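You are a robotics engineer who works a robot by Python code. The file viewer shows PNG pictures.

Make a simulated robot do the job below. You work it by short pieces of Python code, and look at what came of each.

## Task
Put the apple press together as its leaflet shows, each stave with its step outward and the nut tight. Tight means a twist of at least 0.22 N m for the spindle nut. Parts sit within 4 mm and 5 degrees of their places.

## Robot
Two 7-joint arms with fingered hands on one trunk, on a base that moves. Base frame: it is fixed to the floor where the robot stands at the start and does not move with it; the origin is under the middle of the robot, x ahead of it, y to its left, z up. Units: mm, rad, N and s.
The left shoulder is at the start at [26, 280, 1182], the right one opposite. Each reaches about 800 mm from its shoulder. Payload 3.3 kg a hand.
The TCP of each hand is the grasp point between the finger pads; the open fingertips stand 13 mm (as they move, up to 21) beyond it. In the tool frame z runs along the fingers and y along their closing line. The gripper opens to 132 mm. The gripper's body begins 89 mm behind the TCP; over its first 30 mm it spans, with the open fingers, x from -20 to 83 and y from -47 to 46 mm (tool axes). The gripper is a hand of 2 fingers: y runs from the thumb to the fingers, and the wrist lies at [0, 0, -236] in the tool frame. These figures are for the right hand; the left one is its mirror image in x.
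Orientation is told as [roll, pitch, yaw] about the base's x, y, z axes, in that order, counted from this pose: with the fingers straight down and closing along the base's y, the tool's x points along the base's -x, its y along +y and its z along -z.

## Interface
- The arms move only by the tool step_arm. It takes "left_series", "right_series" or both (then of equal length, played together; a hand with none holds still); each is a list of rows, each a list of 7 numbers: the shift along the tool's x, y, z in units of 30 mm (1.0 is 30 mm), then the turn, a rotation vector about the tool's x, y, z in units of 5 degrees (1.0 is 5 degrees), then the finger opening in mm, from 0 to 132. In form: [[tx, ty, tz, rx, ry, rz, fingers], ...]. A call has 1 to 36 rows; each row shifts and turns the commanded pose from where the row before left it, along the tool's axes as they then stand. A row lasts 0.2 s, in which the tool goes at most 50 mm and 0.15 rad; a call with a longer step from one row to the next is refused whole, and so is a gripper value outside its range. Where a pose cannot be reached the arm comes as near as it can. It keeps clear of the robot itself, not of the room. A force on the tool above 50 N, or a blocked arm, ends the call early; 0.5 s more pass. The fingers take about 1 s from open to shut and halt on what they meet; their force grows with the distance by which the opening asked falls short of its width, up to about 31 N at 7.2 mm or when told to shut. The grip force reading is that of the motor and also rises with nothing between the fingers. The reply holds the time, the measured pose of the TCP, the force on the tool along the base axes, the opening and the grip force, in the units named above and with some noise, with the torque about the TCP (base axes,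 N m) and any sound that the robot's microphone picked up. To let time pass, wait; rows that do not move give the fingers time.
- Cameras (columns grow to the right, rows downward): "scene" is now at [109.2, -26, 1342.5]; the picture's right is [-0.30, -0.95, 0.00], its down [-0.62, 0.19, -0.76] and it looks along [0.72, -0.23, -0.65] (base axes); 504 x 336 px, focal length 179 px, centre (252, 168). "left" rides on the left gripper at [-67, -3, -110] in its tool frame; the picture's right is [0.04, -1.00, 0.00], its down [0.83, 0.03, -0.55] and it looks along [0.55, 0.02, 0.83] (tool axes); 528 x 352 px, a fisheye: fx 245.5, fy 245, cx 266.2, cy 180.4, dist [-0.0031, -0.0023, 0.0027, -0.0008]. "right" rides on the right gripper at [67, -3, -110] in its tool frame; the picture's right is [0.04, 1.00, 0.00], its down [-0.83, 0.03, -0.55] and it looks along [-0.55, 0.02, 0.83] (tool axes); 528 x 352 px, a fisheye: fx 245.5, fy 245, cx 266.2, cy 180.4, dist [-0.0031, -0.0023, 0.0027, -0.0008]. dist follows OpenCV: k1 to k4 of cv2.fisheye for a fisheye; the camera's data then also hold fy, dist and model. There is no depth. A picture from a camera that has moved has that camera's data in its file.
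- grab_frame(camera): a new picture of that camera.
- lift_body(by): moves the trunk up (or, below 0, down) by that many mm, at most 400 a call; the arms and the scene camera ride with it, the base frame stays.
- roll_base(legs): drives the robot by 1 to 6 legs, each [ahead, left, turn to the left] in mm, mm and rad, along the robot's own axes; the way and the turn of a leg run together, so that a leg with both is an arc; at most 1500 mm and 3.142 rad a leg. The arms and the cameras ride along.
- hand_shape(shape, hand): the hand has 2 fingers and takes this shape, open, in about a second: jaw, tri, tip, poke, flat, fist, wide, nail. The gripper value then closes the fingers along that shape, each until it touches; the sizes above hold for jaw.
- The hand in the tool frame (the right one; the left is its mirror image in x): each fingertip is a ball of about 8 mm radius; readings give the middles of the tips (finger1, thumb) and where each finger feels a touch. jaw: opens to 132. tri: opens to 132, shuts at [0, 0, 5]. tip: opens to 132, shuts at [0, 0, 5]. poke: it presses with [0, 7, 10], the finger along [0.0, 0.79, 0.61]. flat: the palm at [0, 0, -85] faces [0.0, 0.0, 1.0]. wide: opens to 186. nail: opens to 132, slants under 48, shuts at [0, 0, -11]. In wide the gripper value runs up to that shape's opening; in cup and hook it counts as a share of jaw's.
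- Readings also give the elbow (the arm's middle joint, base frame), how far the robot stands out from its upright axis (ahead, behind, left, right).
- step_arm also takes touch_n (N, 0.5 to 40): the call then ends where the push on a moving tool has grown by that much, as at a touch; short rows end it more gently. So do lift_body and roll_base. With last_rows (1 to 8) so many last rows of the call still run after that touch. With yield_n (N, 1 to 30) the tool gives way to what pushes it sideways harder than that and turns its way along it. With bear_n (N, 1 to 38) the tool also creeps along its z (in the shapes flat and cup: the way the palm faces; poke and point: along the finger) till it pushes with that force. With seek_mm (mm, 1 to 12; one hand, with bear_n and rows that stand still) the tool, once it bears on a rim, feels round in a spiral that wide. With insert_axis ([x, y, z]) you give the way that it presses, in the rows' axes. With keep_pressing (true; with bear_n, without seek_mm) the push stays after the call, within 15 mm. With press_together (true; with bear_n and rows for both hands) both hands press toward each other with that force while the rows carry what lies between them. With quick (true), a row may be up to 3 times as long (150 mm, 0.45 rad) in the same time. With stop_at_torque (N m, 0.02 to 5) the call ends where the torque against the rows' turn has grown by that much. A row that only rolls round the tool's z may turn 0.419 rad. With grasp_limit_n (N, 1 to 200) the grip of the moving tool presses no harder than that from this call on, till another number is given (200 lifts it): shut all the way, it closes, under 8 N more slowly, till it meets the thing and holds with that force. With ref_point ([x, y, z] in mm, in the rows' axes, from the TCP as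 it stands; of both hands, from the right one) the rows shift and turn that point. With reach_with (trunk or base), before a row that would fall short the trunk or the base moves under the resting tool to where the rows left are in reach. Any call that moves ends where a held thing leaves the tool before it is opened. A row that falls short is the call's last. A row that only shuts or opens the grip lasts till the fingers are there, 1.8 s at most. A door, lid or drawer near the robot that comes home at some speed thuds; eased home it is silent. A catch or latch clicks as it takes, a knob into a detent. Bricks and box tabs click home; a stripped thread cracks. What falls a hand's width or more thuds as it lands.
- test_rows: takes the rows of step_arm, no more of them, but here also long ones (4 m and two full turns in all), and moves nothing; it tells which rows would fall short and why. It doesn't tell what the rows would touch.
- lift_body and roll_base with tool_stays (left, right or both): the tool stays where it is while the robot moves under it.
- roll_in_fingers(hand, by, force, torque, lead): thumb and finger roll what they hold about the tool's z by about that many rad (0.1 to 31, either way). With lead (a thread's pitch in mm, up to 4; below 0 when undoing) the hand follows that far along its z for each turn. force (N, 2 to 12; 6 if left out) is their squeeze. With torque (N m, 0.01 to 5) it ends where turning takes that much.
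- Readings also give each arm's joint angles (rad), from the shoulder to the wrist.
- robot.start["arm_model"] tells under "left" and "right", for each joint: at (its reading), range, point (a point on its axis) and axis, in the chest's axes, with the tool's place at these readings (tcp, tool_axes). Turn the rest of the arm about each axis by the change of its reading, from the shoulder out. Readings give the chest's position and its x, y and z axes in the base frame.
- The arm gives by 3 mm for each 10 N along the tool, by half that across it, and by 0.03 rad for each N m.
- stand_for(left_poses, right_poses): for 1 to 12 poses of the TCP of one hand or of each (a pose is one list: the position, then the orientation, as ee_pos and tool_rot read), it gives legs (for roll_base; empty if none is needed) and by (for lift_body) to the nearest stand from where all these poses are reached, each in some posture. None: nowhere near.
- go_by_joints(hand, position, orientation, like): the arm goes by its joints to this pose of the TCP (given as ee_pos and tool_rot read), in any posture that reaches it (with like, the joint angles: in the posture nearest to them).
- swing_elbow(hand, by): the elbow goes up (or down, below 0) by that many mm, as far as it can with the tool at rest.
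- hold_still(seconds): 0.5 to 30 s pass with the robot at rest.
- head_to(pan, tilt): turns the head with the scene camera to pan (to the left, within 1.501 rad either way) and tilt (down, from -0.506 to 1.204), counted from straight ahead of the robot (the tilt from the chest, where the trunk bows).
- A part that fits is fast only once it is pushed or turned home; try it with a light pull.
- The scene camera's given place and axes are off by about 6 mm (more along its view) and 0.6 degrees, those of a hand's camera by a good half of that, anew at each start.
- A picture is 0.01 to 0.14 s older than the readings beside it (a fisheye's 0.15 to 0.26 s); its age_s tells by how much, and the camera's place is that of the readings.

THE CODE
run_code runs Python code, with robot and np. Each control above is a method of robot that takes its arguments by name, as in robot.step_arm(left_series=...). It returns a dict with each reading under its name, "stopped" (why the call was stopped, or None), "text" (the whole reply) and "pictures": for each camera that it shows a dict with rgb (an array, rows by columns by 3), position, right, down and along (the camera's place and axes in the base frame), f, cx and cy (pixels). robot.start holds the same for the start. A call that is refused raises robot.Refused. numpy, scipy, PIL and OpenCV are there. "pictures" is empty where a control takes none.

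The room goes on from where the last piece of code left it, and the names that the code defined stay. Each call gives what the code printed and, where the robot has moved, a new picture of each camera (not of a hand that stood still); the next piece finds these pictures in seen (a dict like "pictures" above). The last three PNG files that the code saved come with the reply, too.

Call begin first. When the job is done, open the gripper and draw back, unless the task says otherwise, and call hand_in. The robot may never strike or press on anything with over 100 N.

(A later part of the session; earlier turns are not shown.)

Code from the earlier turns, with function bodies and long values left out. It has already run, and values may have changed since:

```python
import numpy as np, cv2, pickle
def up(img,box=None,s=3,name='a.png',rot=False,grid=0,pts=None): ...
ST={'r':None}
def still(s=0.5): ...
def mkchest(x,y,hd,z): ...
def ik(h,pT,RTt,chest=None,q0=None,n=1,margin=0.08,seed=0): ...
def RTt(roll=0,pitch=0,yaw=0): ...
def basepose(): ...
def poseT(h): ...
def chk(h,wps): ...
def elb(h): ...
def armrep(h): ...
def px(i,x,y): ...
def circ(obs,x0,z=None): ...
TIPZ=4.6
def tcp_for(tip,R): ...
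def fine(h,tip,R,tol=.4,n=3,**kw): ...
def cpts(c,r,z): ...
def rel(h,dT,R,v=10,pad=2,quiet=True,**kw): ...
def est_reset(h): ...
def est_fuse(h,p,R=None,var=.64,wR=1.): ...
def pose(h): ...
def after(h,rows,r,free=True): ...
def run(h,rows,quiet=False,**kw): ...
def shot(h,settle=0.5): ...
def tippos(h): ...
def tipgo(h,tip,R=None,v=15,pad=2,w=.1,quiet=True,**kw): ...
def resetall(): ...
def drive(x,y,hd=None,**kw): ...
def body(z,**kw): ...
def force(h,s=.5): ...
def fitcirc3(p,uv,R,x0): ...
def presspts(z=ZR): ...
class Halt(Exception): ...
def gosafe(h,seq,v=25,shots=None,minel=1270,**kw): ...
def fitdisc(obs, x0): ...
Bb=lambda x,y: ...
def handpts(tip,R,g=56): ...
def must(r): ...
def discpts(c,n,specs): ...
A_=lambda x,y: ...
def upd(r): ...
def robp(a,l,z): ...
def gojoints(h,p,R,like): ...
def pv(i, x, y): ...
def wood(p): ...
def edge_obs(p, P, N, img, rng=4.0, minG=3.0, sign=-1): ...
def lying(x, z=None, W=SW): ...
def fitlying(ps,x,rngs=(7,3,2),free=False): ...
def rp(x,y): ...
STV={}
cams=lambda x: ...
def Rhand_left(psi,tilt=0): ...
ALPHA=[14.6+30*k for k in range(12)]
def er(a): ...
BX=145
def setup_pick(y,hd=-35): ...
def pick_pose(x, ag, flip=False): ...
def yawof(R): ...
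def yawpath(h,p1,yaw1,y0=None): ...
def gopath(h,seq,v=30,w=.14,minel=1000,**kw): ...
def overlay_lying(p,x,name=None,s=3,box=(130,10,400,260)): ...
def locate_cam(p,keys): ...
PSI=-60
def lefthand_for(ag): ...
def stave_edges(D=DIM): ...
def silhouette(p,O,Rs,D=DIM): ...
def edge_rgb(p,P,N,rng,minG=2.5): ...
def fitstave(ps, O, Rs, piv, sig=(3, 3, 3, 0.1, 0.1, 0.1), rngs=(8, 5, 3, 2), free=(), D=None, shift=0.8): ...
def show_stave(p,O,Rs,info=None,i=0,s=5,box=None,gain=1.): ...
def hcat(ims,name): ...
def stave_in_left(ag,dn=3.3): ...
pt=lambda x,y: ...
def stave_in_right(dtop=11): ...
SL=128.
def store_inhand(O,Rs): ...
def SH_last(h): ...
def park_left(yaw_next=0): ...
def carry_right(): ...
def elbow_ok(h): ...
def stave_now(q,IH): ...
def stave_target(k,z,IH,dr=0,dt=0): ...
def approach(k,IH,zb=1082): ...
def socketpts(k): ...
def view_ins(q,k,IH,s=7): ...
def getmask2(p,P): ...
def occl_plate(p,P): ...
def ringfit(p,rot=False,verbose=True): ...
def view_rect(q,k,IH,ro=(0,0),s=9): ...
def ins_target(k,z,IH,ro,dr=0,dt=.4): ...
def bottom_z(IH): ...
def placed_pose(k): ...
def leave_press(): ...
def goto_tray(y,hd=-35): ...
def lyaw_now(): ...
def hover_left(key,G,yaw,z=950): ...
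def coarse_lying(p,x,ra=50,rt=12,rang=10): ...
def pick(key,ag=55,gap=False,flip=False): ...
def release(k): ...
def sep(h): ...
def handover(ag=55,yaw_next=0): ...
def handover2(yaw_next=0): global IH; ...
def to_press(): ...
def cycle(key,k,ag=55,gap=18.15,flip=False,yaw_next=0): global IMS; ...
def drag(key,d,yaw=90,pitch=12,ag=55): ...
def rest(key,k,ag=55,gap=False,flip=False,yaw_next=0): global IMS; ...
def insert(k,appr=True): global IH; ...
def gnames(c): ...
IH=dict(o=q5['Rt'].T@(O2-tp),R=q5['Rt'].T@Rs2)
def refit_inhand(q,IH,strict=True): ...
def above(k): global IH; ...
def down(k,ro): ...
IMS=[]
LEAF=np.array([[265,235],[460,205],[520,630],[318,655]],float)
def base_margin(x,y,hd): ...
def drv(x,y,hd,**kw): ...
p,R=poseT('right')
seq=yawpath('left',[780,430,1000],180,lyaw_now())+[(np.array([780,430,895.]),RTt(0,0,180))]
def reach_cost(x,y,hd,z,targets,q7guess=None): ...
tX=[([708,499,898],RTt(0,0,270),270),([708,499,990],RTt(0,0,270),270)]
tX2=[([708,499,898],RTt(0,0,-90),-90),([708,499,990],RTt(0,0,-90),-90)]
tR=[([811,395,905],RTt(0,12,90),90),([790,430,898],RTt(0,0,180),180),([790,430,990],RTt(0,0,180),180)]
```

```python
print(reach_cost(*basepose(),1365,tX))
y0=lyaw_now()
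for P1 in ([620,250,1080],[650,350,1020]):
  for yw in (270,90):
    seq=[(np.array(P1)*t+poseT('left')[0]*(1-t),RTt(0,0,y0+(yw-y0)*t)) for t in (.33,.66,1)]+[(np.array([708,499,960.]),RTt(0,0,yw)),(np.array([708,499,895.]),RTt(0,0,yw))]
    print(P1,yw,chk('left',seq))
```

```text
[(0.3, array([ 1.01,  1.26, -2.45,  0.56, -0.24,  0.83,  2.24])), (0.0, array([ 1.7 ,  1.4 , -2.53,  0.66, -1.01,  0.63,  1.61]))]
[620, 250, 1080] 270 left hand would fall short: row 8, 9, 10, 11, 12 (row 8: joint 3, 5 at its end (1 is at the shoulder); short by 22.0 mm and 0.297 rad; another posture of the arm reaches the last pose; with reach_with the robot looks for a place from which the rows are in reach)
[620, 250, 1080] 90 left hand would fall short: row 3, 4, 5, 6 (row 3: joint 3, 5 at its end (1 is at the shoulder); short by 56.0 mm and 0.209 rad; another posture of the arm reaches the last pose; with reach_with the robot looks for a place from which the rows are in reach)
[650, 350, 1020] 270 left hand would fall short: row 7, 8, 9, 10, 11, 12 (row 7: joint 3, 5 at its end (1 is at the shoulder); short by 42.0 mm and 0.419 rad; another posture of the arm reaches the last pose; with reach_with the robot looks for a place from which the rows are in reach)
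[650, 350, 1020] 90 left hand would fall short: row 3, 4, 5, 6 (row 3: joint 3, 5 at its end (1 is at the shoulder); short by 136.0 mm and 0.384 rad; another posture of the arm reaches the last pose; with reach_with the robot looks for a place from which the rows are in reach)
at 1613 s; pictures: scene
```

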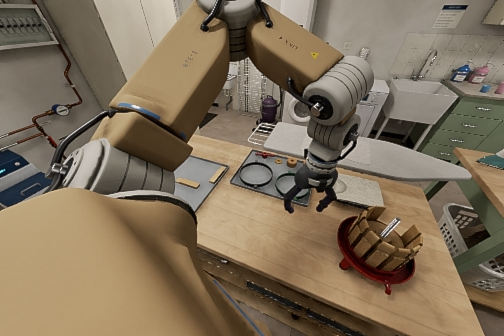

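```python
def slerp_seq(p0,Ra,p1,yaw0,yaw1,pitch0,pitch1,n=4):
    return [(np.array(p0,float)*(1-t)+np.array(p1,float)*t,RTt(0,pitch0+(pitch1-pitch0)*t,yaw0+(yaw1-yaw0)*t)) for t in np.linspace(0,1,n+1)[1:]]
pL=poseT('left')[0]
print(RTt(0,-30,90)[:,2],RTt(0,-30,0)[:,2])
for pit in (-25,-35,-45):
    seq=slerp_seq(pL,None,[680,250,1020],y0,90,0,pit)+[(np.array([708,480,950.]),RTt(0,pit,90)),(np.array([708,489,895.]),RTt(0,pit,90))]
    print('X',pit,chk('left',seq)[:130])
    seq=slerp_seq(pL,None,[720,250,1020],y0,90,0,pit)+[(np.array([801,390,950.]),RTt(0,pit,90)),(np.array([801,395,905.]),RTt(0,pit,90)),(np.array([760,450,905.]),RTt(0,pit,90))]
    print('Rdrag',pit,chk('left',seq)[:130])
    seq=slerp_seq(pL,None,[720,250,1020],y0,0,0,pit)+[(np.array([780,430,950.]),RTt(0,pit,0)),(np.array([780,430,895.]),RTt(0,pit,0))]
    print('Rpick',pit,chk('left',seq)[:130])
```

```text
[ 0.    0.5  -0.87] [ 0.5   0.   -0.87]
X -25 every row is in reach
Rdrag -25 left hand would fall short: row 7 (row 7: joint 3 at its end (1 is at the shoulder); short by 23.0 mm and 0.0 rad; another posture
Rpick -25 every row is in reach
X -35 every row is in reach
Rdrag -35 left hand would fall short: row 6, 7 (row 6: joint 3 at its end (1 is at the shoulder); short by 7.0 mm and 0.0 rad; another postu
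Rpick -35 every row is in reach
X -45 left hand would fall short: row 4 (row 4: joint 3, 5 at its end (1 is at the shoulder); short by 5.0 mm and 0.017 rad; another pos
Rdrag -45 left hand would fall short: row 4, 6, 7, 8 (row 4: joint 3, 5 at its end (1 is at the shoulder); short by 4.0 mm and 0.017 rad; an
Rpick -45 every row is in reach
at 1613 s; pictures: scene
```

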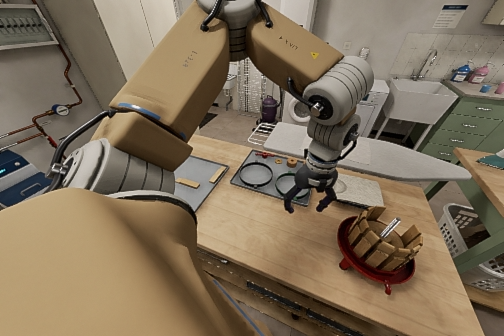

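```python
RX=RTt(0,-25,89.5)
gopath('left',slerp_seq(pL,None,[680,250,1020],y0,89.5,0,-25)+[(tcp_for(np.array([708,485,950.]),RX),RX)]); armrep('left')
must(run('left',[[0,0,0,0,0,0,42.]]*2,quiet=True,grasp_limit_n=20))
p=shot('left'); y,n,e=fitlying([p],STV['X']); print(y[:3]-STV['X'],n,e)
hcat([overlay_lying(p,y,None,3,box=(100,0,430,260))],'a.png'); yX=y
```

```text
q [ 1.6   1.42 -2.24  1.17 -1.14 -0.16 -1.15] elbow [ 537.  377. 1344.] chest z 1358.6
[-1.9   0.91  0.  ] 31 0.20840340843602514
at 1620 s; pictures: scene, left, a.png
```

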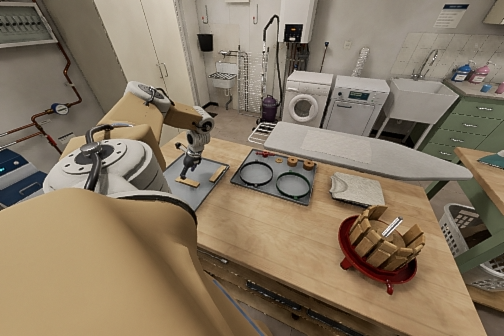

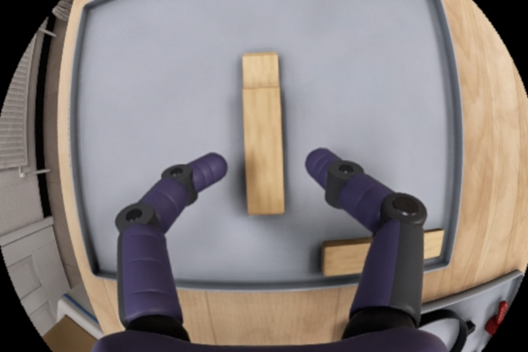

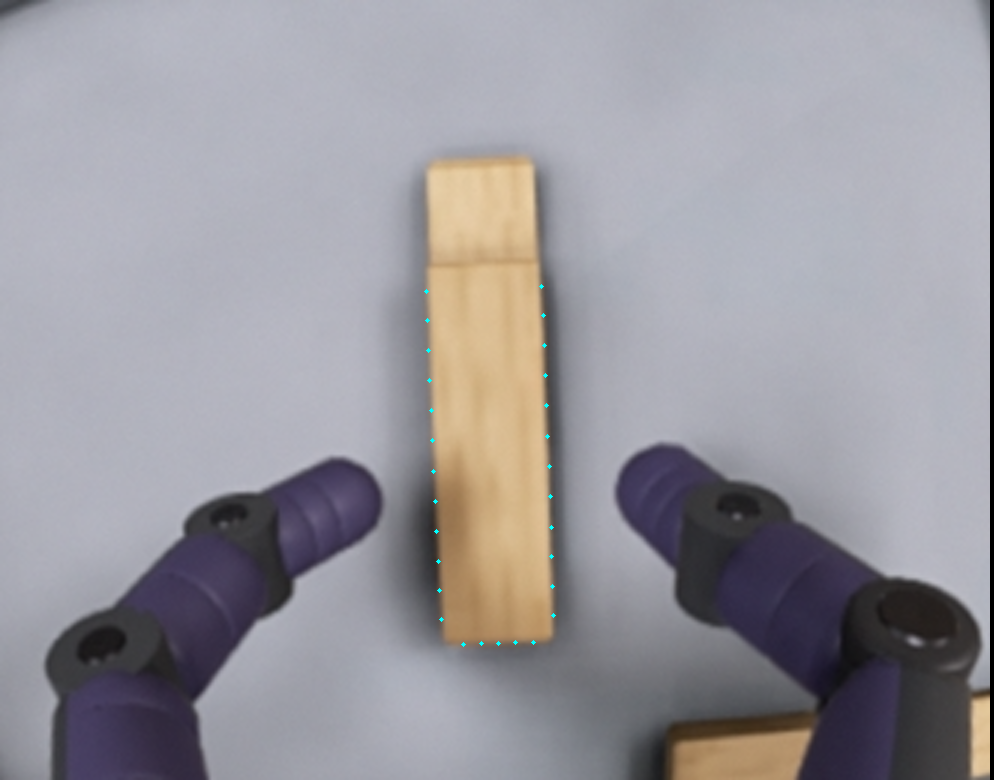

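```python
STV['X']=yX[:3]
def pinch_lying(G,R,ztouch=895.3):
    must(tipgo('left',G+[0,0,903],R,v=10,touch_n=3)); shot('left')
    r=tipgo('left',G+[0,0,885],R,v=1,touch_n=2); p0=shot('left'); z=tippos('left')[0][2]
    if not r['stopped'] or z>ztouch: hcat([up(p0,(150,80,390,280),3,None)],'a.png'); raise Halt('no floor contact %.1f'%z)
    for g in(32,18): must(run('left',[[0,0,0,0,0,0,float(g)]]*2,quiet=True))
    still(.5); w=ST['r']['left_width']
    if not 22<w<28: hcat([up(shot('left'),(150,80,390,280),3,None)],'a.png'); raise Halt('width %.1f'%w)
    must(rel('left',[0,0,40],R,v=6)); p2=shot('left'); w=ST['r']['left_width']; print('z',round(z,1),'w',w,ST['r'].get('left_touch'))
    IMS.extend([up(p0,(180,60,360,270),2,None),up(p2,(180,60,360,270),2,None)])
    if not 22<w<28: raise Halt('lost')
def lay_down(P,R):
    must(tipgo('left',np.r_[P,905],R,v=10,touch_n=3)); shot('left')
    r=tipgo('left',np.r_[P,884],R,v=1,touch_n=2); print('down at',tippos('left')[0]); assert r['stopped']
    for g in(30,42): must(run('left',[[0,0,0,0,0,0,float(g)]]*2,quiet=True))
    must(rel('left',[0,0,55],R,v=8)); p=shot('left'); IMS.append(up(p,(180,30,360,270),2,None)); return p
IMS=[]; G,_=pick_pose(STV['X'],60); pinch_lying(G,RX)
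R_0=RTt(0,-25,0)
gopath('left',slerp_seq(poseT('left')[0],None,[690,400,980],89.5,70,-25,-25,1)+slerp_seq([690,400,980],None,[610,200,960],70,0,-25,-25,3))
pX=lay_down([610,200],R_0); hcat(IMS,'a.png')
```

```text
left t 1625.6 pos [706.14 498.35 899.4 ] rpy [  0.1 -25.   89.4] F [0.1 0.9 0.9] M [ 0.02  0.01 -0.01] w 41.5 gf 0.1 STOP: stopped in row 10 (left hand): the force on the tool changed by as much as was asked; the commanded pose now lies on the row's line, as far along as the tool got
z 895.0 w 26.2 [[0.2, 13.6, 4.6], [-0.3, -14.1, 4.3]]
left t 1641.0 pos [607.39 198.89 894.8 ] rpy [ -0.3 -24.6   0.1] F [0.2 0.3 1.6] M [ 0.01  0.   -0.02] w 25.8 gf 20.1 STOP: stopped in row 17 (left hand): the force on the tool changed by as much as was asked; the commanded pose now lies on the row's line, as far along as the tool got
down at [609.31 198.87 890.62]
at 1646 s; pictures: scene, left, a.png
```

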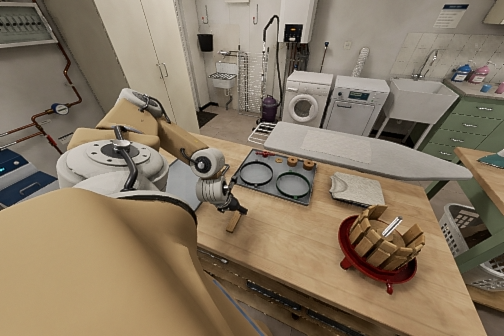

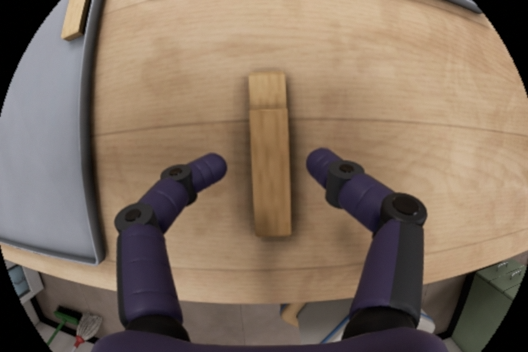

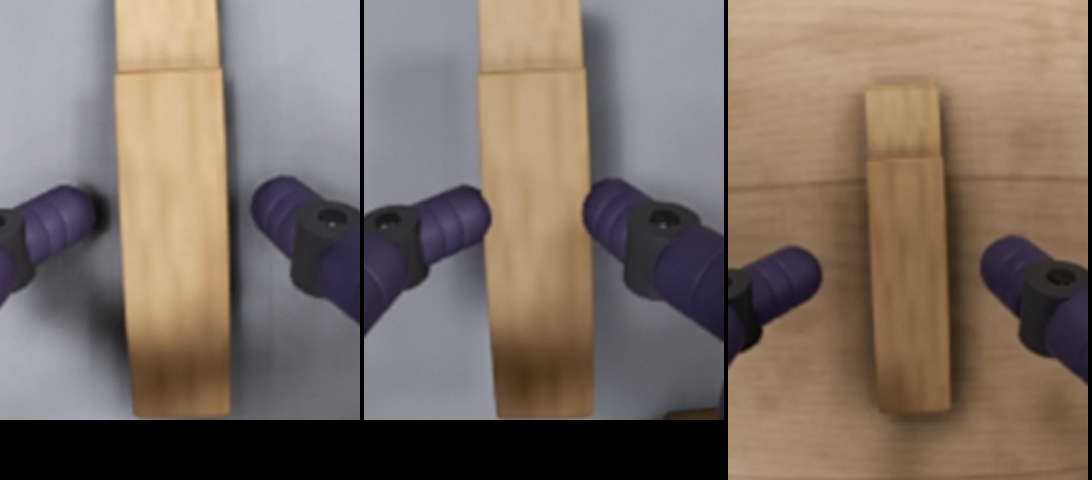

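```python
STV['X']=np.array([599.3,198.9,0.])
gopath('left',[(np.array([640,260,980.]),R_0),(np.array([760,380,975.]),R_0),(tcp_for(np.array([800,400,950.]),R_0),R_0)]); armrep('left')
p=shot('left'); y,n,e=fitlying([p],STV['R']); print(y[:3]-STV['R'],n,e); yR=y
hcat([overlay_lying(p,y,None,3,box=(100,0,430,260))],'a.png')
print(chk('left',[(np.array([808,406,903.]),R_0),(np.array([808,440,900.]),R_0)]))
```

```text
q [ 1.15  1.61 -1.78  1.33 -0.55 -0.01 -2.74] elbow [ 496.  415. 1343.] chest z 1355.3
[-0.43  0.99  0.  ] 31 0.14781249152051218
every row is in reach
at 1649 s; pictures: scene, left, a.png
```

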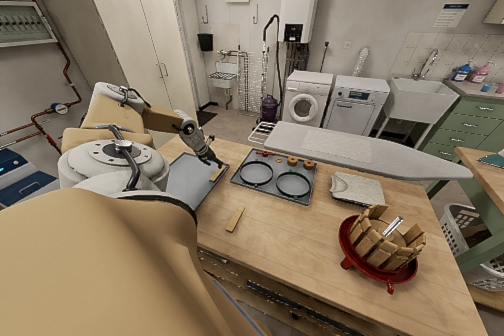

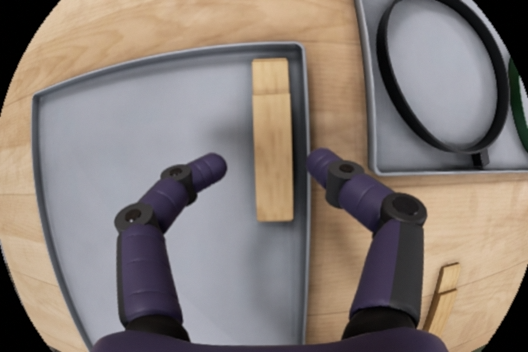

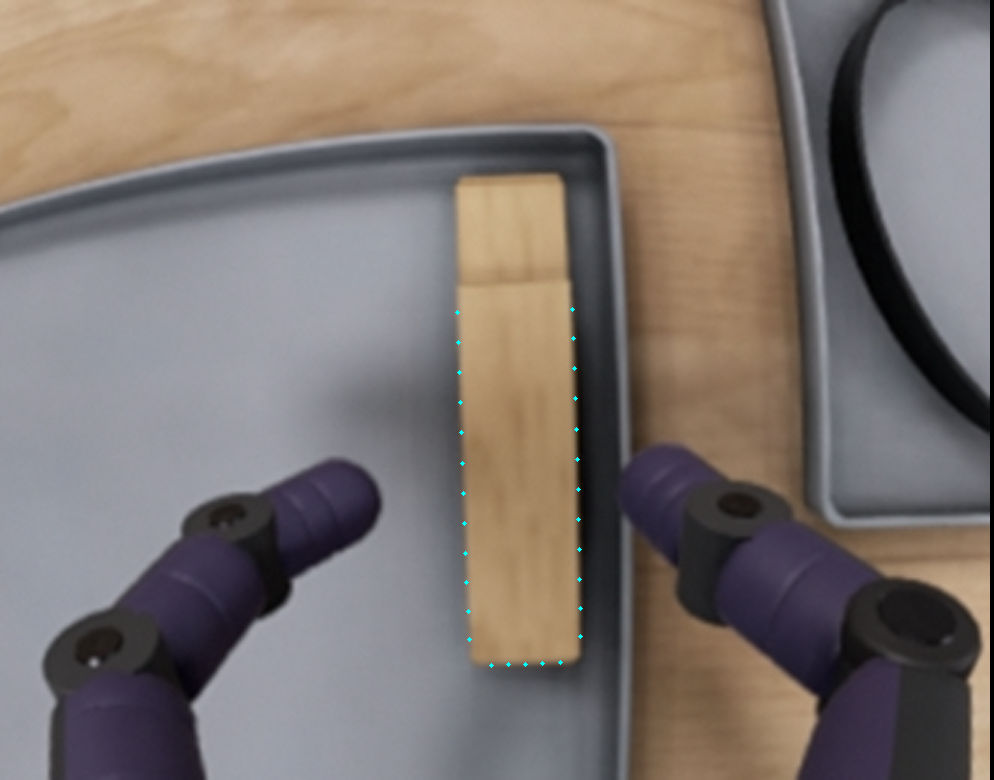

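```python
STV['R']=yR[:3]; G,_=pick_pose(STV['R'],55); print(G)
G0=G+np.array([0,29-14-4.5,0])
must(tipgo('left',G0+[0,0,912],R_0,v=8,touch_n=3)); shot('left')
r=tipgo('left',G0+[0,0,894],R_0,v=1,touch_n=2); print(tippos('left')[0]); I1=up(shot('left'),(180,30,380,270),3,None)
must(rel('left',[0,0,-.8],R_0,v=1))
r=rel('left',[0,30,-3],R_0,v=1.5,touch_n=5); print(r['stopped'],tippos('left')[0],force('left')); I2=up(shot('left'),(180,30,380,270),3,None)
hcat([I1,I2],'a.png')
```

```text
[805.72 396.29   0.  ]
left t 1655.7 pos [802.85 406.21 908.3 ] rpy [  0.1 -25.   -0. ] F [ 0.3  1.2 -0.1] M [ 0.01 -0.03  0.03] w 42.5 gf 0.0 STOP: stopped in row 12 (left hand): the force on the tool changed by as much as was asked; the commanded pose now lies on the row's line, as far along as the tool got
[804.79 406.22 904.13]
None [804.77 436.3  900.48] [-0.36 -0.12  0.05]
at 1663 s; pictures: scene, left, a.png
```

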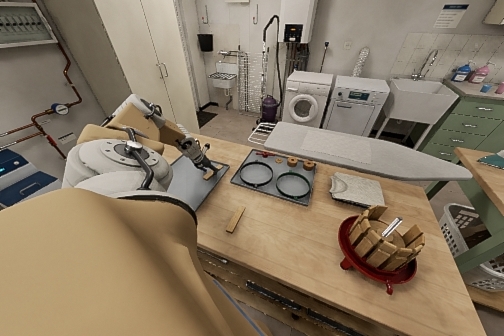

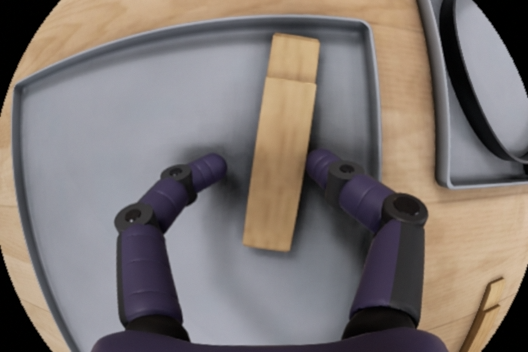

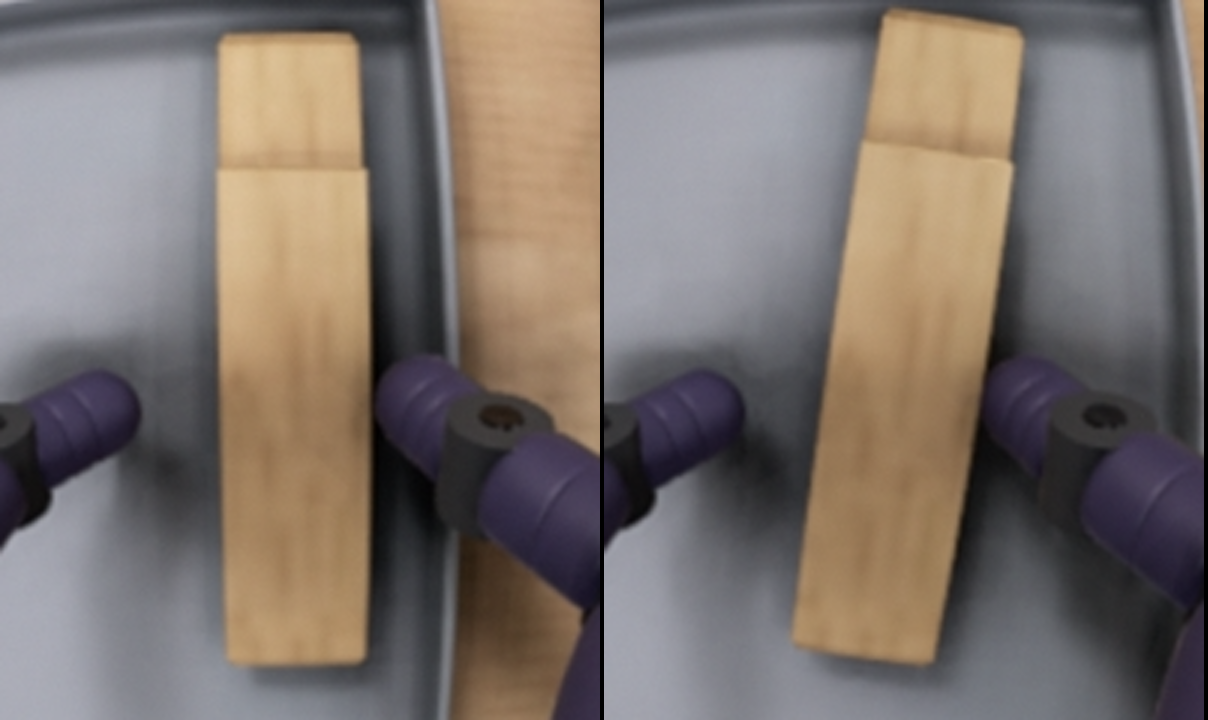

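```python
must(rel('left',[0,-5,35],R_0,v=8)); p=shot('left')
c=coarse_lying(p,np.array([801,426,-.14]),ra=15,rt=12); y,n,e=fitlying([p],c,rngs=(4,2)); print(y[:2],np.degrees(y[2]),n,e); assert n>20 and e<.6
STV['R']=y[:3]; G,yw=pick_pose(STV['R'],58); print(G,yw)
RR_=RTt(0,-25,max(yw-180,-6)); print(chk('left',[(tcp_for(G+[0,0,890],RR_),RR_)]))
IMS=[]; pinch_lying(G,RR_,896)
gopath('left',[(np.array([770,400,975.]),R_0),(np.array([640,200,975.]),R_0),(np.array([610,110,950.]),R_0)])
pR=lay_down([610,110],R_0); hcat(IMS,'a.png'); STV['R']=np.array([601.,110,0.])
```

```text
[803.18 429.07] -10.33992406452947 31 0.2964345160775857
[811.05 427.64   0.  ] 169.66007593547053
every row is in reach
left t 1669.8 pos [809.14 426.52 899.  ] rpy [  0.2 -25.2  -5.9] F [-0.5 -0.   1.2] M [ 0.01 -0.02  0.  ] w 42.2 gf 0.0 STOP: stopped in row 10 (left hand): the force on the tool changed by as much as was asked; the commanded pose now lies on the row's line, as far along as the tool got
left t 1671.4 pos [809.97 427.76 898.8 ] rpy [  0.2 -25.2  -5.9] F [-0.7 -1.   1.6] M [ 0.02  0.01 -0.04] w 30.6 gf 0.0 STOP: stopped in row 2 (left hand): the held thing left the tool; the commanded pose is now the measured one
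Traceback (most recent call last):
  File "code143", line 5, in <module>
    IMS=[]; pinch_lying(G,RR_,896)
            ~~~~~~~~~~~^^^^^^^^^^^
  File "code140", line 6, in pinch_lying
    for g in(32,18): must(run('left',[[0,0,0,0,0,0,float(g)]]*2,quiet=True))
                     ~~~~^^^^^^^^^^^^^^^^^^^^^^^^^^^^^^^^^^^^^^^^^^^^^^^^^^^
  File "code49", line 3, in must
    if r is not None and r['stopped']: raise Halt(r['stopped'])
                                       ^^^^^^^^^^^^^^^^^^^^^^^^
Halt: stopped in row 2 (left hand): the held thing left the tool; the commanded pose is now the measured one
at 1671 s; pictures: scene, left
```

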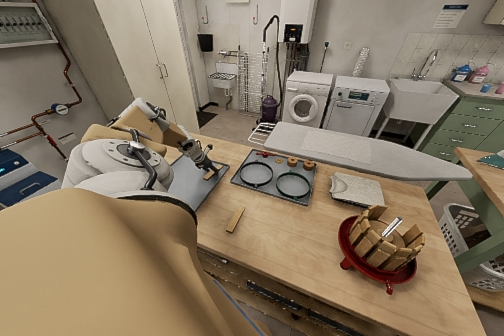

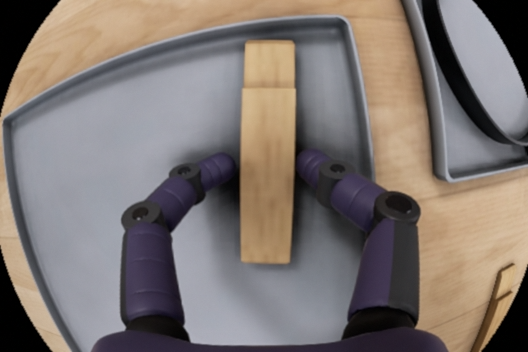

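```python
must(run('left',[[0,0,0,0,0,0,18.]]*3,quiet=True)); still(.5); w=ST['r']['left_width']; print(w,ST['r'].get('left_touch'),ST['r']['left_gripper_force']); assert 22<w<28
_,Rc=poseT('left'); must(rel('left',[0,0,40],Rc,v=6)); p2=shot('left'); IMS=[up(p2,(180,30,360,290),2,None)]; w=ST['r']['left_width']; assert 22<w<28
gopath('left',[(np.array([770,400,975.]),R_0),(np.array([640,200,975.]),R_0),(np.array([610,110,950.]),R_0)])
pR=lay_down([610,110],R_0); hcat(IMS,'a.png'); STV['R']=np.array([601.,110,0.])
```

```text
23.7 [[0.4, 14.7, 4.8], [1.2, -15.2, 5.8]] 8.9
left t 1685.6 pos [608.69 109.27 895.5 ] rpy [ -0. -25.  -0.] F [ 0.3 -0.1 -0.2] M [ 0.07  0.02 -0.02] w 22.7 gf 11.1 STOP: stopped in row 15 (left hand): the force on the tool changed by as much as was asked; the commanded pose now lies on the row's line, as far along as the tool got
down at [610.64 109.27 891.33]
at 1691 s; pictures: scene, left, a.png
```

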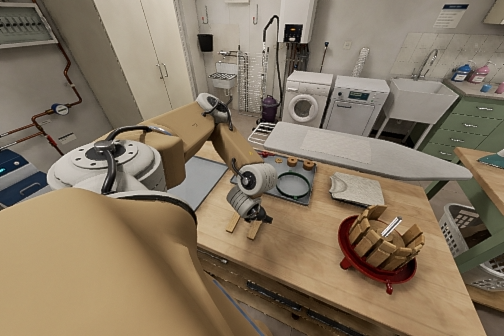

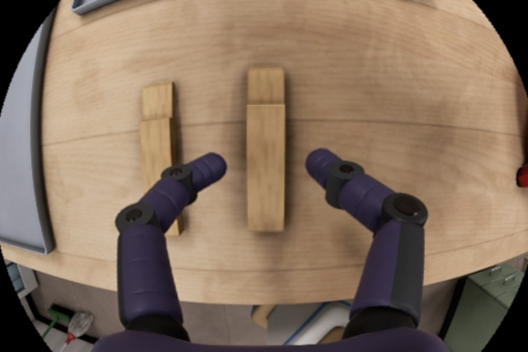

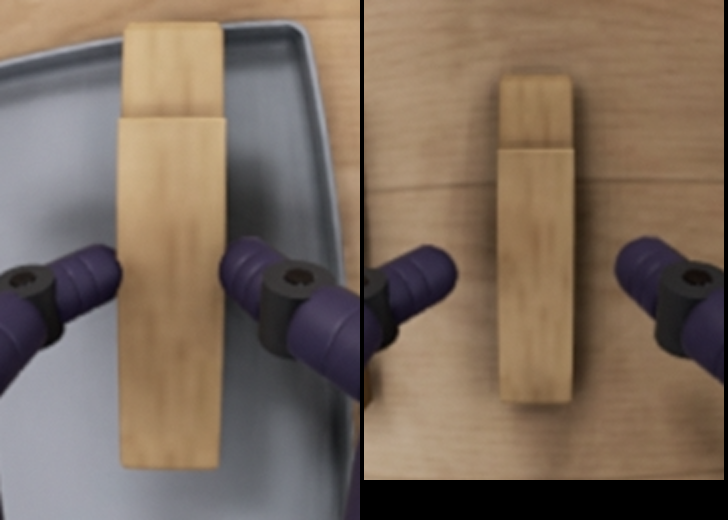

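```python
ZT=891.8
gopath('left',[(np.array([600,60,1050.]),RTt(0,-10,20)),(robp(350,260,1150),RTt(0,0,60))]); armrep('left')
drv(130,-200,-35); drv(130,-200,0); drv(135,-95,0); robot.head_to(pan=0.2,tilt=0.8)
def pick_table(key,ag=58):
    G,yaw=pick_pose(STV[key],ag); p=hover_left(key,G,yaw); G,yaw=pick_pose(STV[key],ag); R=RTt(0,0,yaw)
    IMS.append(overlay_lying(p,STV[key],None,2,box=(180,0,360,260)))
    must(run('left',[[0,0,0,0,0,0,40.]]*2,quiet=True,grasp_limit_n=20))
    pinch_lying(G,R,892.5)
IMS=[]; pick_table('R'); hcat(IMS,'a.png')
```

```text
q [ 2.21  0.62 -2.04  2.07 -1.26  0.41 -0.1 ] elbow [ 577.  187. 1498.] chest z 1358.3
base [ 132.6 -203.5  -34.8] STOP None
base [ 130.  -200.3    0.2] STOP None
base [138.4 -91.    0.2] STOP None
R refit [1.65 0.79] -2.0 31 0.39
left t 1712.3 pos [611.99 109.68 895.2 ] rpy [ -0.3  -0.1 177.9] F [ 0.7 -0.7 -0.2] M [ 0.    0.02 -0.01] w 40.1 gf 0.1 STOP: stopped in row 16 (left hand): the force on the tool changed by as much as was asked; the commanded pose now lies on the row's line, as far along as the tool got
z 890.4 w 24.4 [[-0.3, 13.3, 5.1], [0.0, -13.8, 4.2]]
at 1718 s; pictures: scene, right, left, a.png
```

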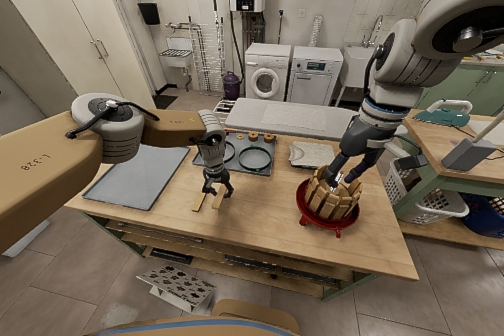

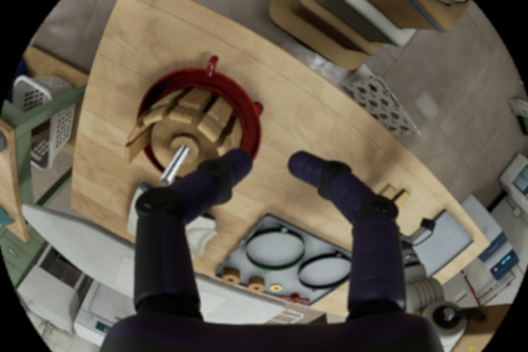

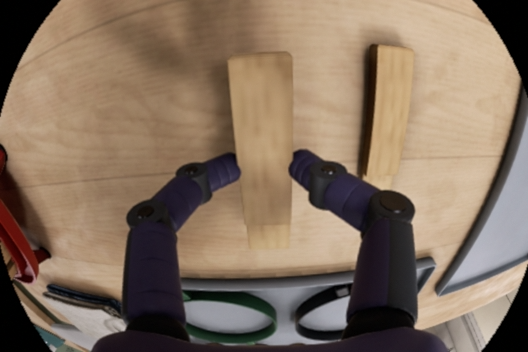

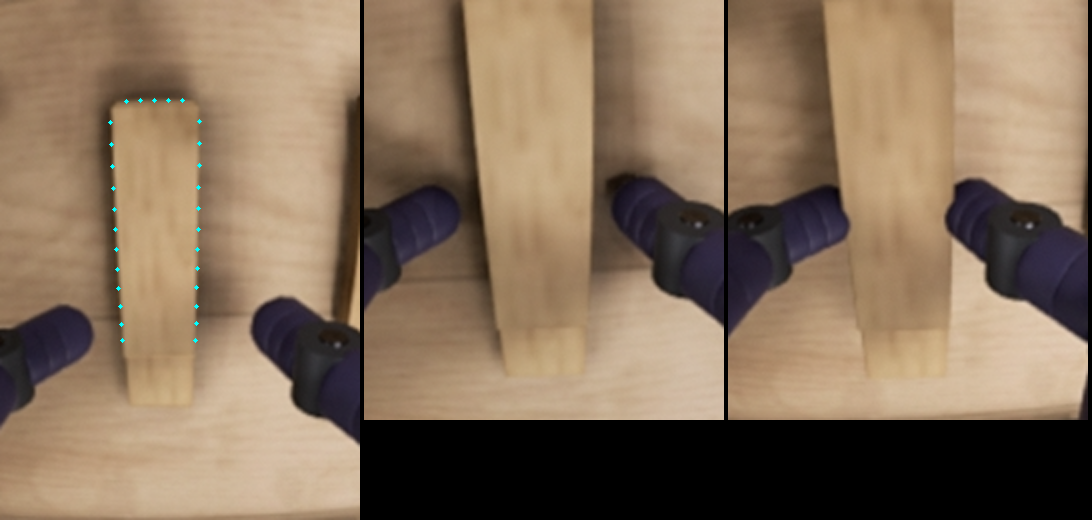

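```python
def handover3(ag=58):
    global IH
    tp,R=tippos('left'); y0=lyaw_now(); hd=basepose()[2]
    gopath('left',[(np.r_[tp[:2],1000],R)])
    gopath('left',yawpath('left',robp(400,160,1090),hd+180+PSI,y0))
    drv(130,-185,0); drv(130,-185,25); drv(BX,-185,25); robot.head_to(pan=-0.1,tilt=0.7)
    hd=basepose()[2]; HPx=robp(420,-50,1130); Rh=Rhand_left(PSI+hd); Rq=RTt(0,0,hd+30)
    gopath('left',[(tcp_for(HPx-[0,0,SL-ag],Rh),Rh)]); p3=shot('left')
    O,Rs,piv=stave_in_left(ag+1)
    O1,Rs1,info=fitstave([p3],O,Rs,piv,sig=(1,1,3,.1,.04,.04),rngs=(12,8,5,3,2)); print('left fit',info['n'],round(info['med'],2),info['x']*[1,1,1,57,57,57])
    IMS.append(show_stave(p3,O1,Rs1,s=2))
    top=O1+Rs1@[0,4,SL]
    if info['n'][0]<35 or info['med']>.6 or np.linalg.norm(top-HPx)>25: hcat(IMS[-3:],'a.png'); raise Halt('poor left fit')
    must(run('right',[[0,0,0,0,0,0,34.]]*2,quiet=True,grasp_limit_n=20))
    gopath('right',[(tcp_for(top+[0,0,35],Rq),Rq)]); elbow_ok('right'); shot('right')
    must(tipgo('right',top-[0,0,11],Rq,v=8,touch_n=3)); q2=shot('right')
    IMS.append(show_stave(q2,O1,Rs1,s=3,box=(210,90,330,220)))
    for g in(13,0): must(run('right',[[0,0,0,0,0,0,float(g)]]*2,quiet=True))
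    still(.5)
    if not 15<sep('right')<23 or ST['r']['right_gripper_force']<15: hcat(IMS[-4:],'a.png'); raise Halt('right tips %.1f'%sep('right'))
    for g in(34,60): must(run('left',[[0,0,0,0,0,0,float(g)]]*2,quiet=True))
    must(tipgo('left',HPx-Rh[:,2]*35-[0,0,55],Rh,v=12)); p7=shot('left',1); q5=shot('right',0)
    O,Rs,piv=stave_in_right()
    O2,Rs2,info=fitstave([q5,p7],O,Rs,piv,sig=(2,1,3,.08,.08,.08)); print('both fit',info['n'],round(info['med'],2),info['x']*[1,1,1,57,57,57,1,1,1])
    IMS.append(show_stave(q5,O2,Rs2,info,0,3)); IMS.append(show_stave(p7,O2,Rs2,info,1,2))
    tp=q5['tcp']+TIPZ*q5['Rt'][:,2]; IH=dict(o=q5['Rt'].T@(O2-tp),R=q5['Rt'].T@Rs2); print('IH',IH['o'])
    if min(info['n'])<25 or info['med']>.6 or not 108<IH['o'][2]<123: hcat(IMS[-4:],'a.png'); raise Halt('poor in-hand fit')
    gopath('left',[(tcp_for(robp(345,85,1090),Rh),Rh),(robp(350,170,1130),RTt(0,0,hd+180+PSI)),(robp(350,240,1150),RTt(0,0,hd+150))])
    pr,_=poseT('right'); gopath('right',[(np.r_[pr[:2],1205],Rq),(robp(390,-130,1205),Rq)],v=25)
IMS=[]; handover3(); hcat(IMS,'b.png')
```

```text
base [ 129.9 -189.2    0.2] STOP None
base [ 128.4 -183.4   24.9] STOP None
base [ 145.8 -182.6   24.9] STOP None
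left fit [64] 0.19 [-0.39  0.89  1.18 -0.17  0.05  0.6 ]
both fit [58, 53] 0.13 [ 0.4  -0.37  0.96  0.04  0.21 -0.08 -0.04  0.41  0.28]
IH [  0.05  -3.6  116.04]
at 1751 s; pictures: scene, right, left, b.png
```

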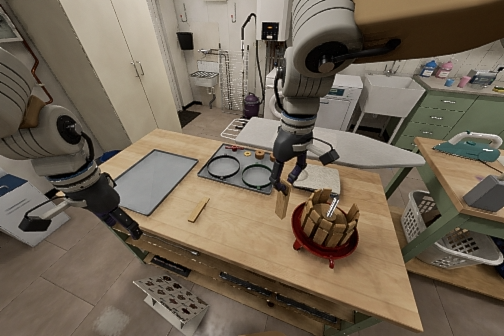

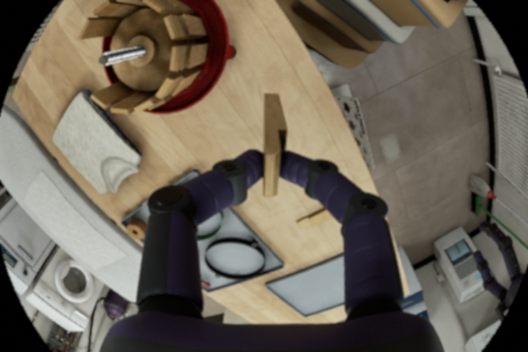

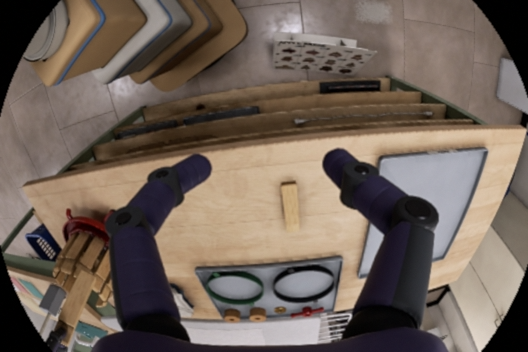

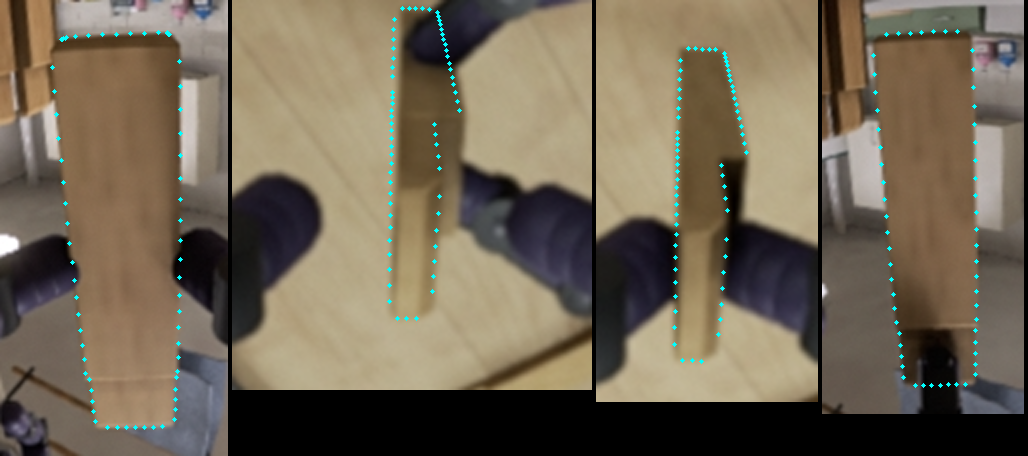

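```python
RO=np.array([.9,-1.4,0]); robot.head_to(pan=-0.75,tilt=0.75); ro=above(10); armrep('right')
```

```text
inhand [56] 0.16 d [-0.02 -0.09  0.01 -0.54  0.49 -0.02] o [  1.07  -4.79 115.99]
inhand [56] 0.15 d [-0.    0.16  0.04 -0.35 -0.06 -0.02] o [  0.95  -5.35 115.92]
inhand [56] 0.23 d [ 0.03  0.18 -0.   -0.1  -0.09  0.4 ] o [  0.7   -5.38 115.92]
ring offset [ 0.85 -1.29] rot deg 0.0 n 1927 rms 0.337
   q [ 2.01  0.61 -2.33  1.43 -1.14  0.4  -2.71] elbow [ 556. -467. 1448.] chest z 1356.6
at 1769 s; pictures: scene, right, a.png
```

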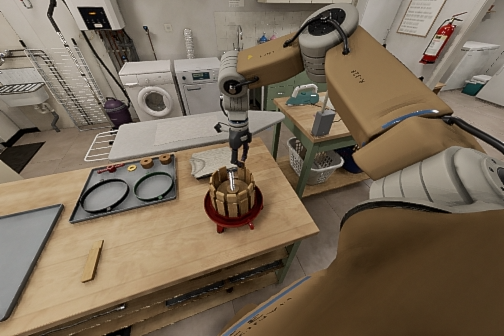

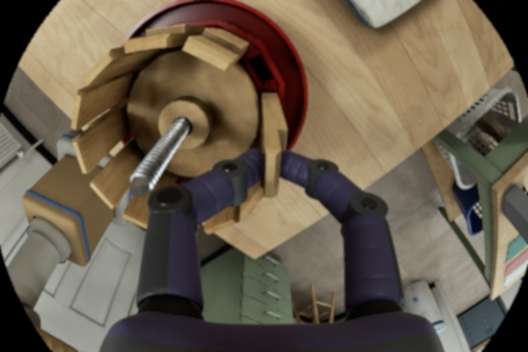

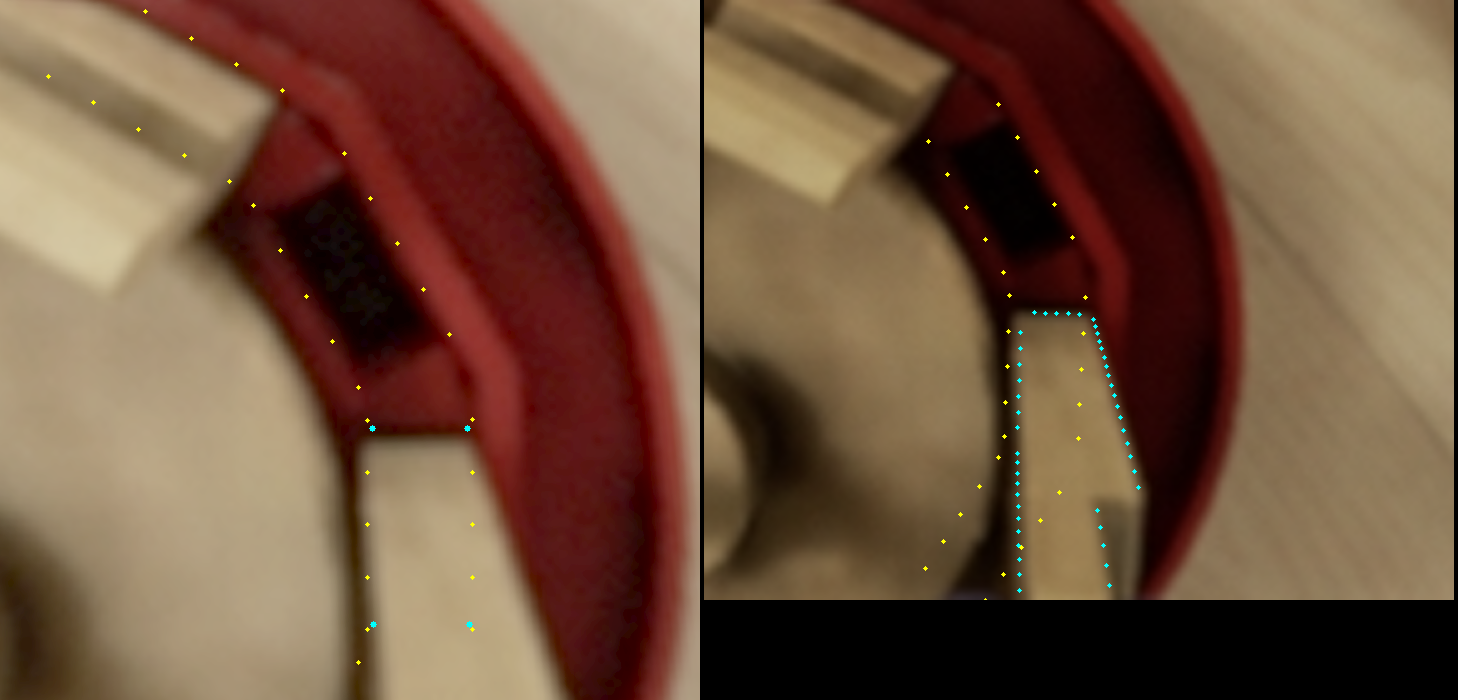

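```python
ro2=ro+np.r_[er(ALPHA[10])[:2]*.4,0]
zb,stp=down(10,ro2)
assert stp and zb<935
IMS=[]; release(10); hcat(IMS,'b.png'); q=shot('right'); print(ringfit(q))
```

```text
right t 1772.7 pos [ 710.23 -336.49 1052.2 ] rpy [   1.1   -0.6 -135.7] F [-0.1  0.4 -0.2] M [-0.03 -0.01  0.02] w 5.2 gf 20.2 STOP: stopped in row 18 (right hand): the force on the tool changed by as much as was asked; the commanded pose now lies on the row's line, as far along as the tool got
bottom 931.6
press [-0.59 -0.23  3.34]
ring offset [ 0.86 -0.78] rot deg 0.0 n 1820 rms 0.314
[ 0.86 -0.78  0.  ]
at 1780 s; pictures: scene, right, a.png, b.png
```

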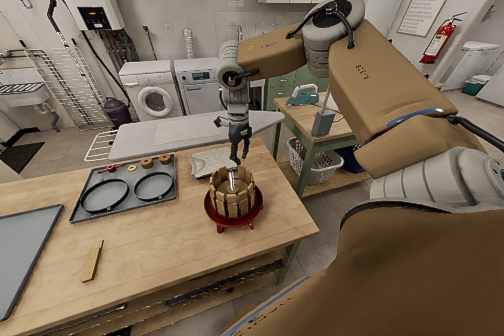

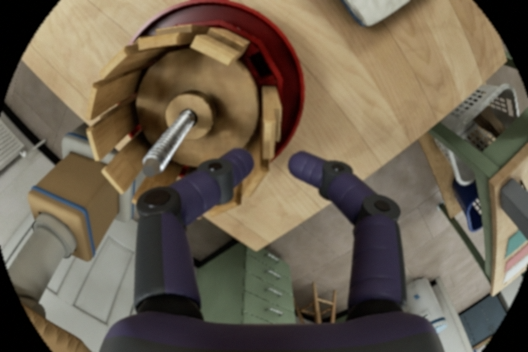

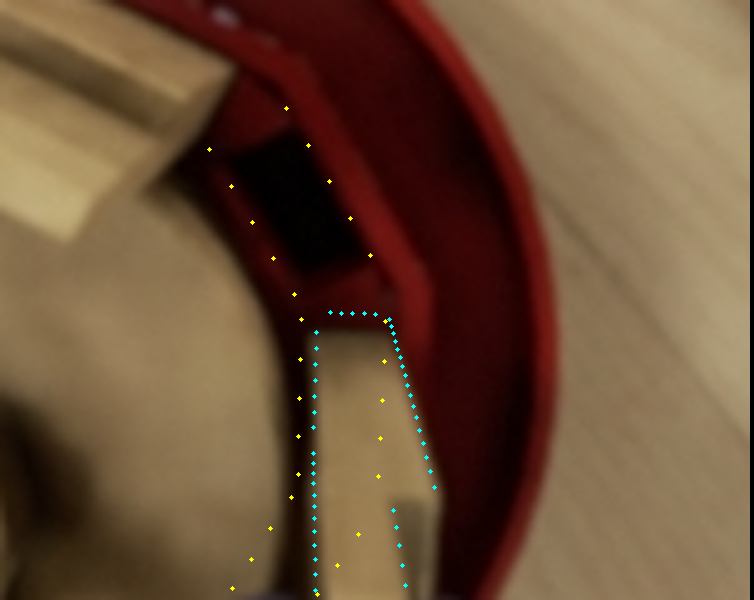

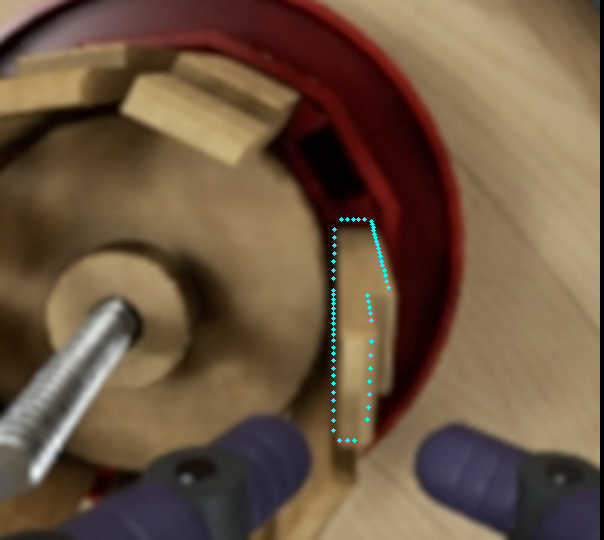

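```python
p,R=poseT('right'); gopath('right',[(np.r_[p[:2],1205],R)],v=25)
gopath('right',yawpath('right',robp(390,-130,1205),basepose()[2]+30,224.6)); elbow_ok('right'); armrep('right')
drv(130,-185,25); drv(130,-185,0); drv(135,-95,0); robot.head_to(pan=0.2,tilt=0.8)
IMS=[]; pick_table('X'); hcat(IMS,'a.png'); IMS=[]; handover3(); hcat(IMS,'b.png')
```

```text
q [ 2.27  0.15 -2.02  1.62 -1.21  0.66  0.92] elbow [ 501. -350. 1535.] chest z 1358.0
base [ 127.3 -188.6   24.9] STOP None
base [ 132.8 -182.    -0.2] STOP None
base [134.6 -96.   -0.2] STOP None
X refit [-0.9  -0.23] 0.1 31 0.43
left t 1805.4 pos [606.54 198.99 894.2 ] rpy [  -0.1    0.  -179.9] F [-0.3 -0.7  0.7] M [-0.01 -0.02  0.01] w 40.2 gf 0.0 STOP: stopped in row 16 (left hand): the force on the tool changed by as much as was asked; the commanded pose now lies on the row's line, as far along as the tool got
z 889.7 w 23.7 [[-0.1, 13.2, 4.6], [-0.1, -13.5, 4.2]]
base [ 131.2 -188.2   -0.2] STOP None
base [ 129.2 -183.1   24.9] STOP None
base [ 144.2 -181.    24.9] STOP None
left fit [63] 0.17 [-0.13 -0.38  2.02  1.08  0.24  0.76]
both fit [57, 53] 0.13 [-0.13 -0.37  0.46 -0.75  0.2   0.48 -0.94 -0.26  0.37]
IH [  0.51  -5.24 116.47]
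at 1845 s; pictures: scene, right, a.png, b.png
```

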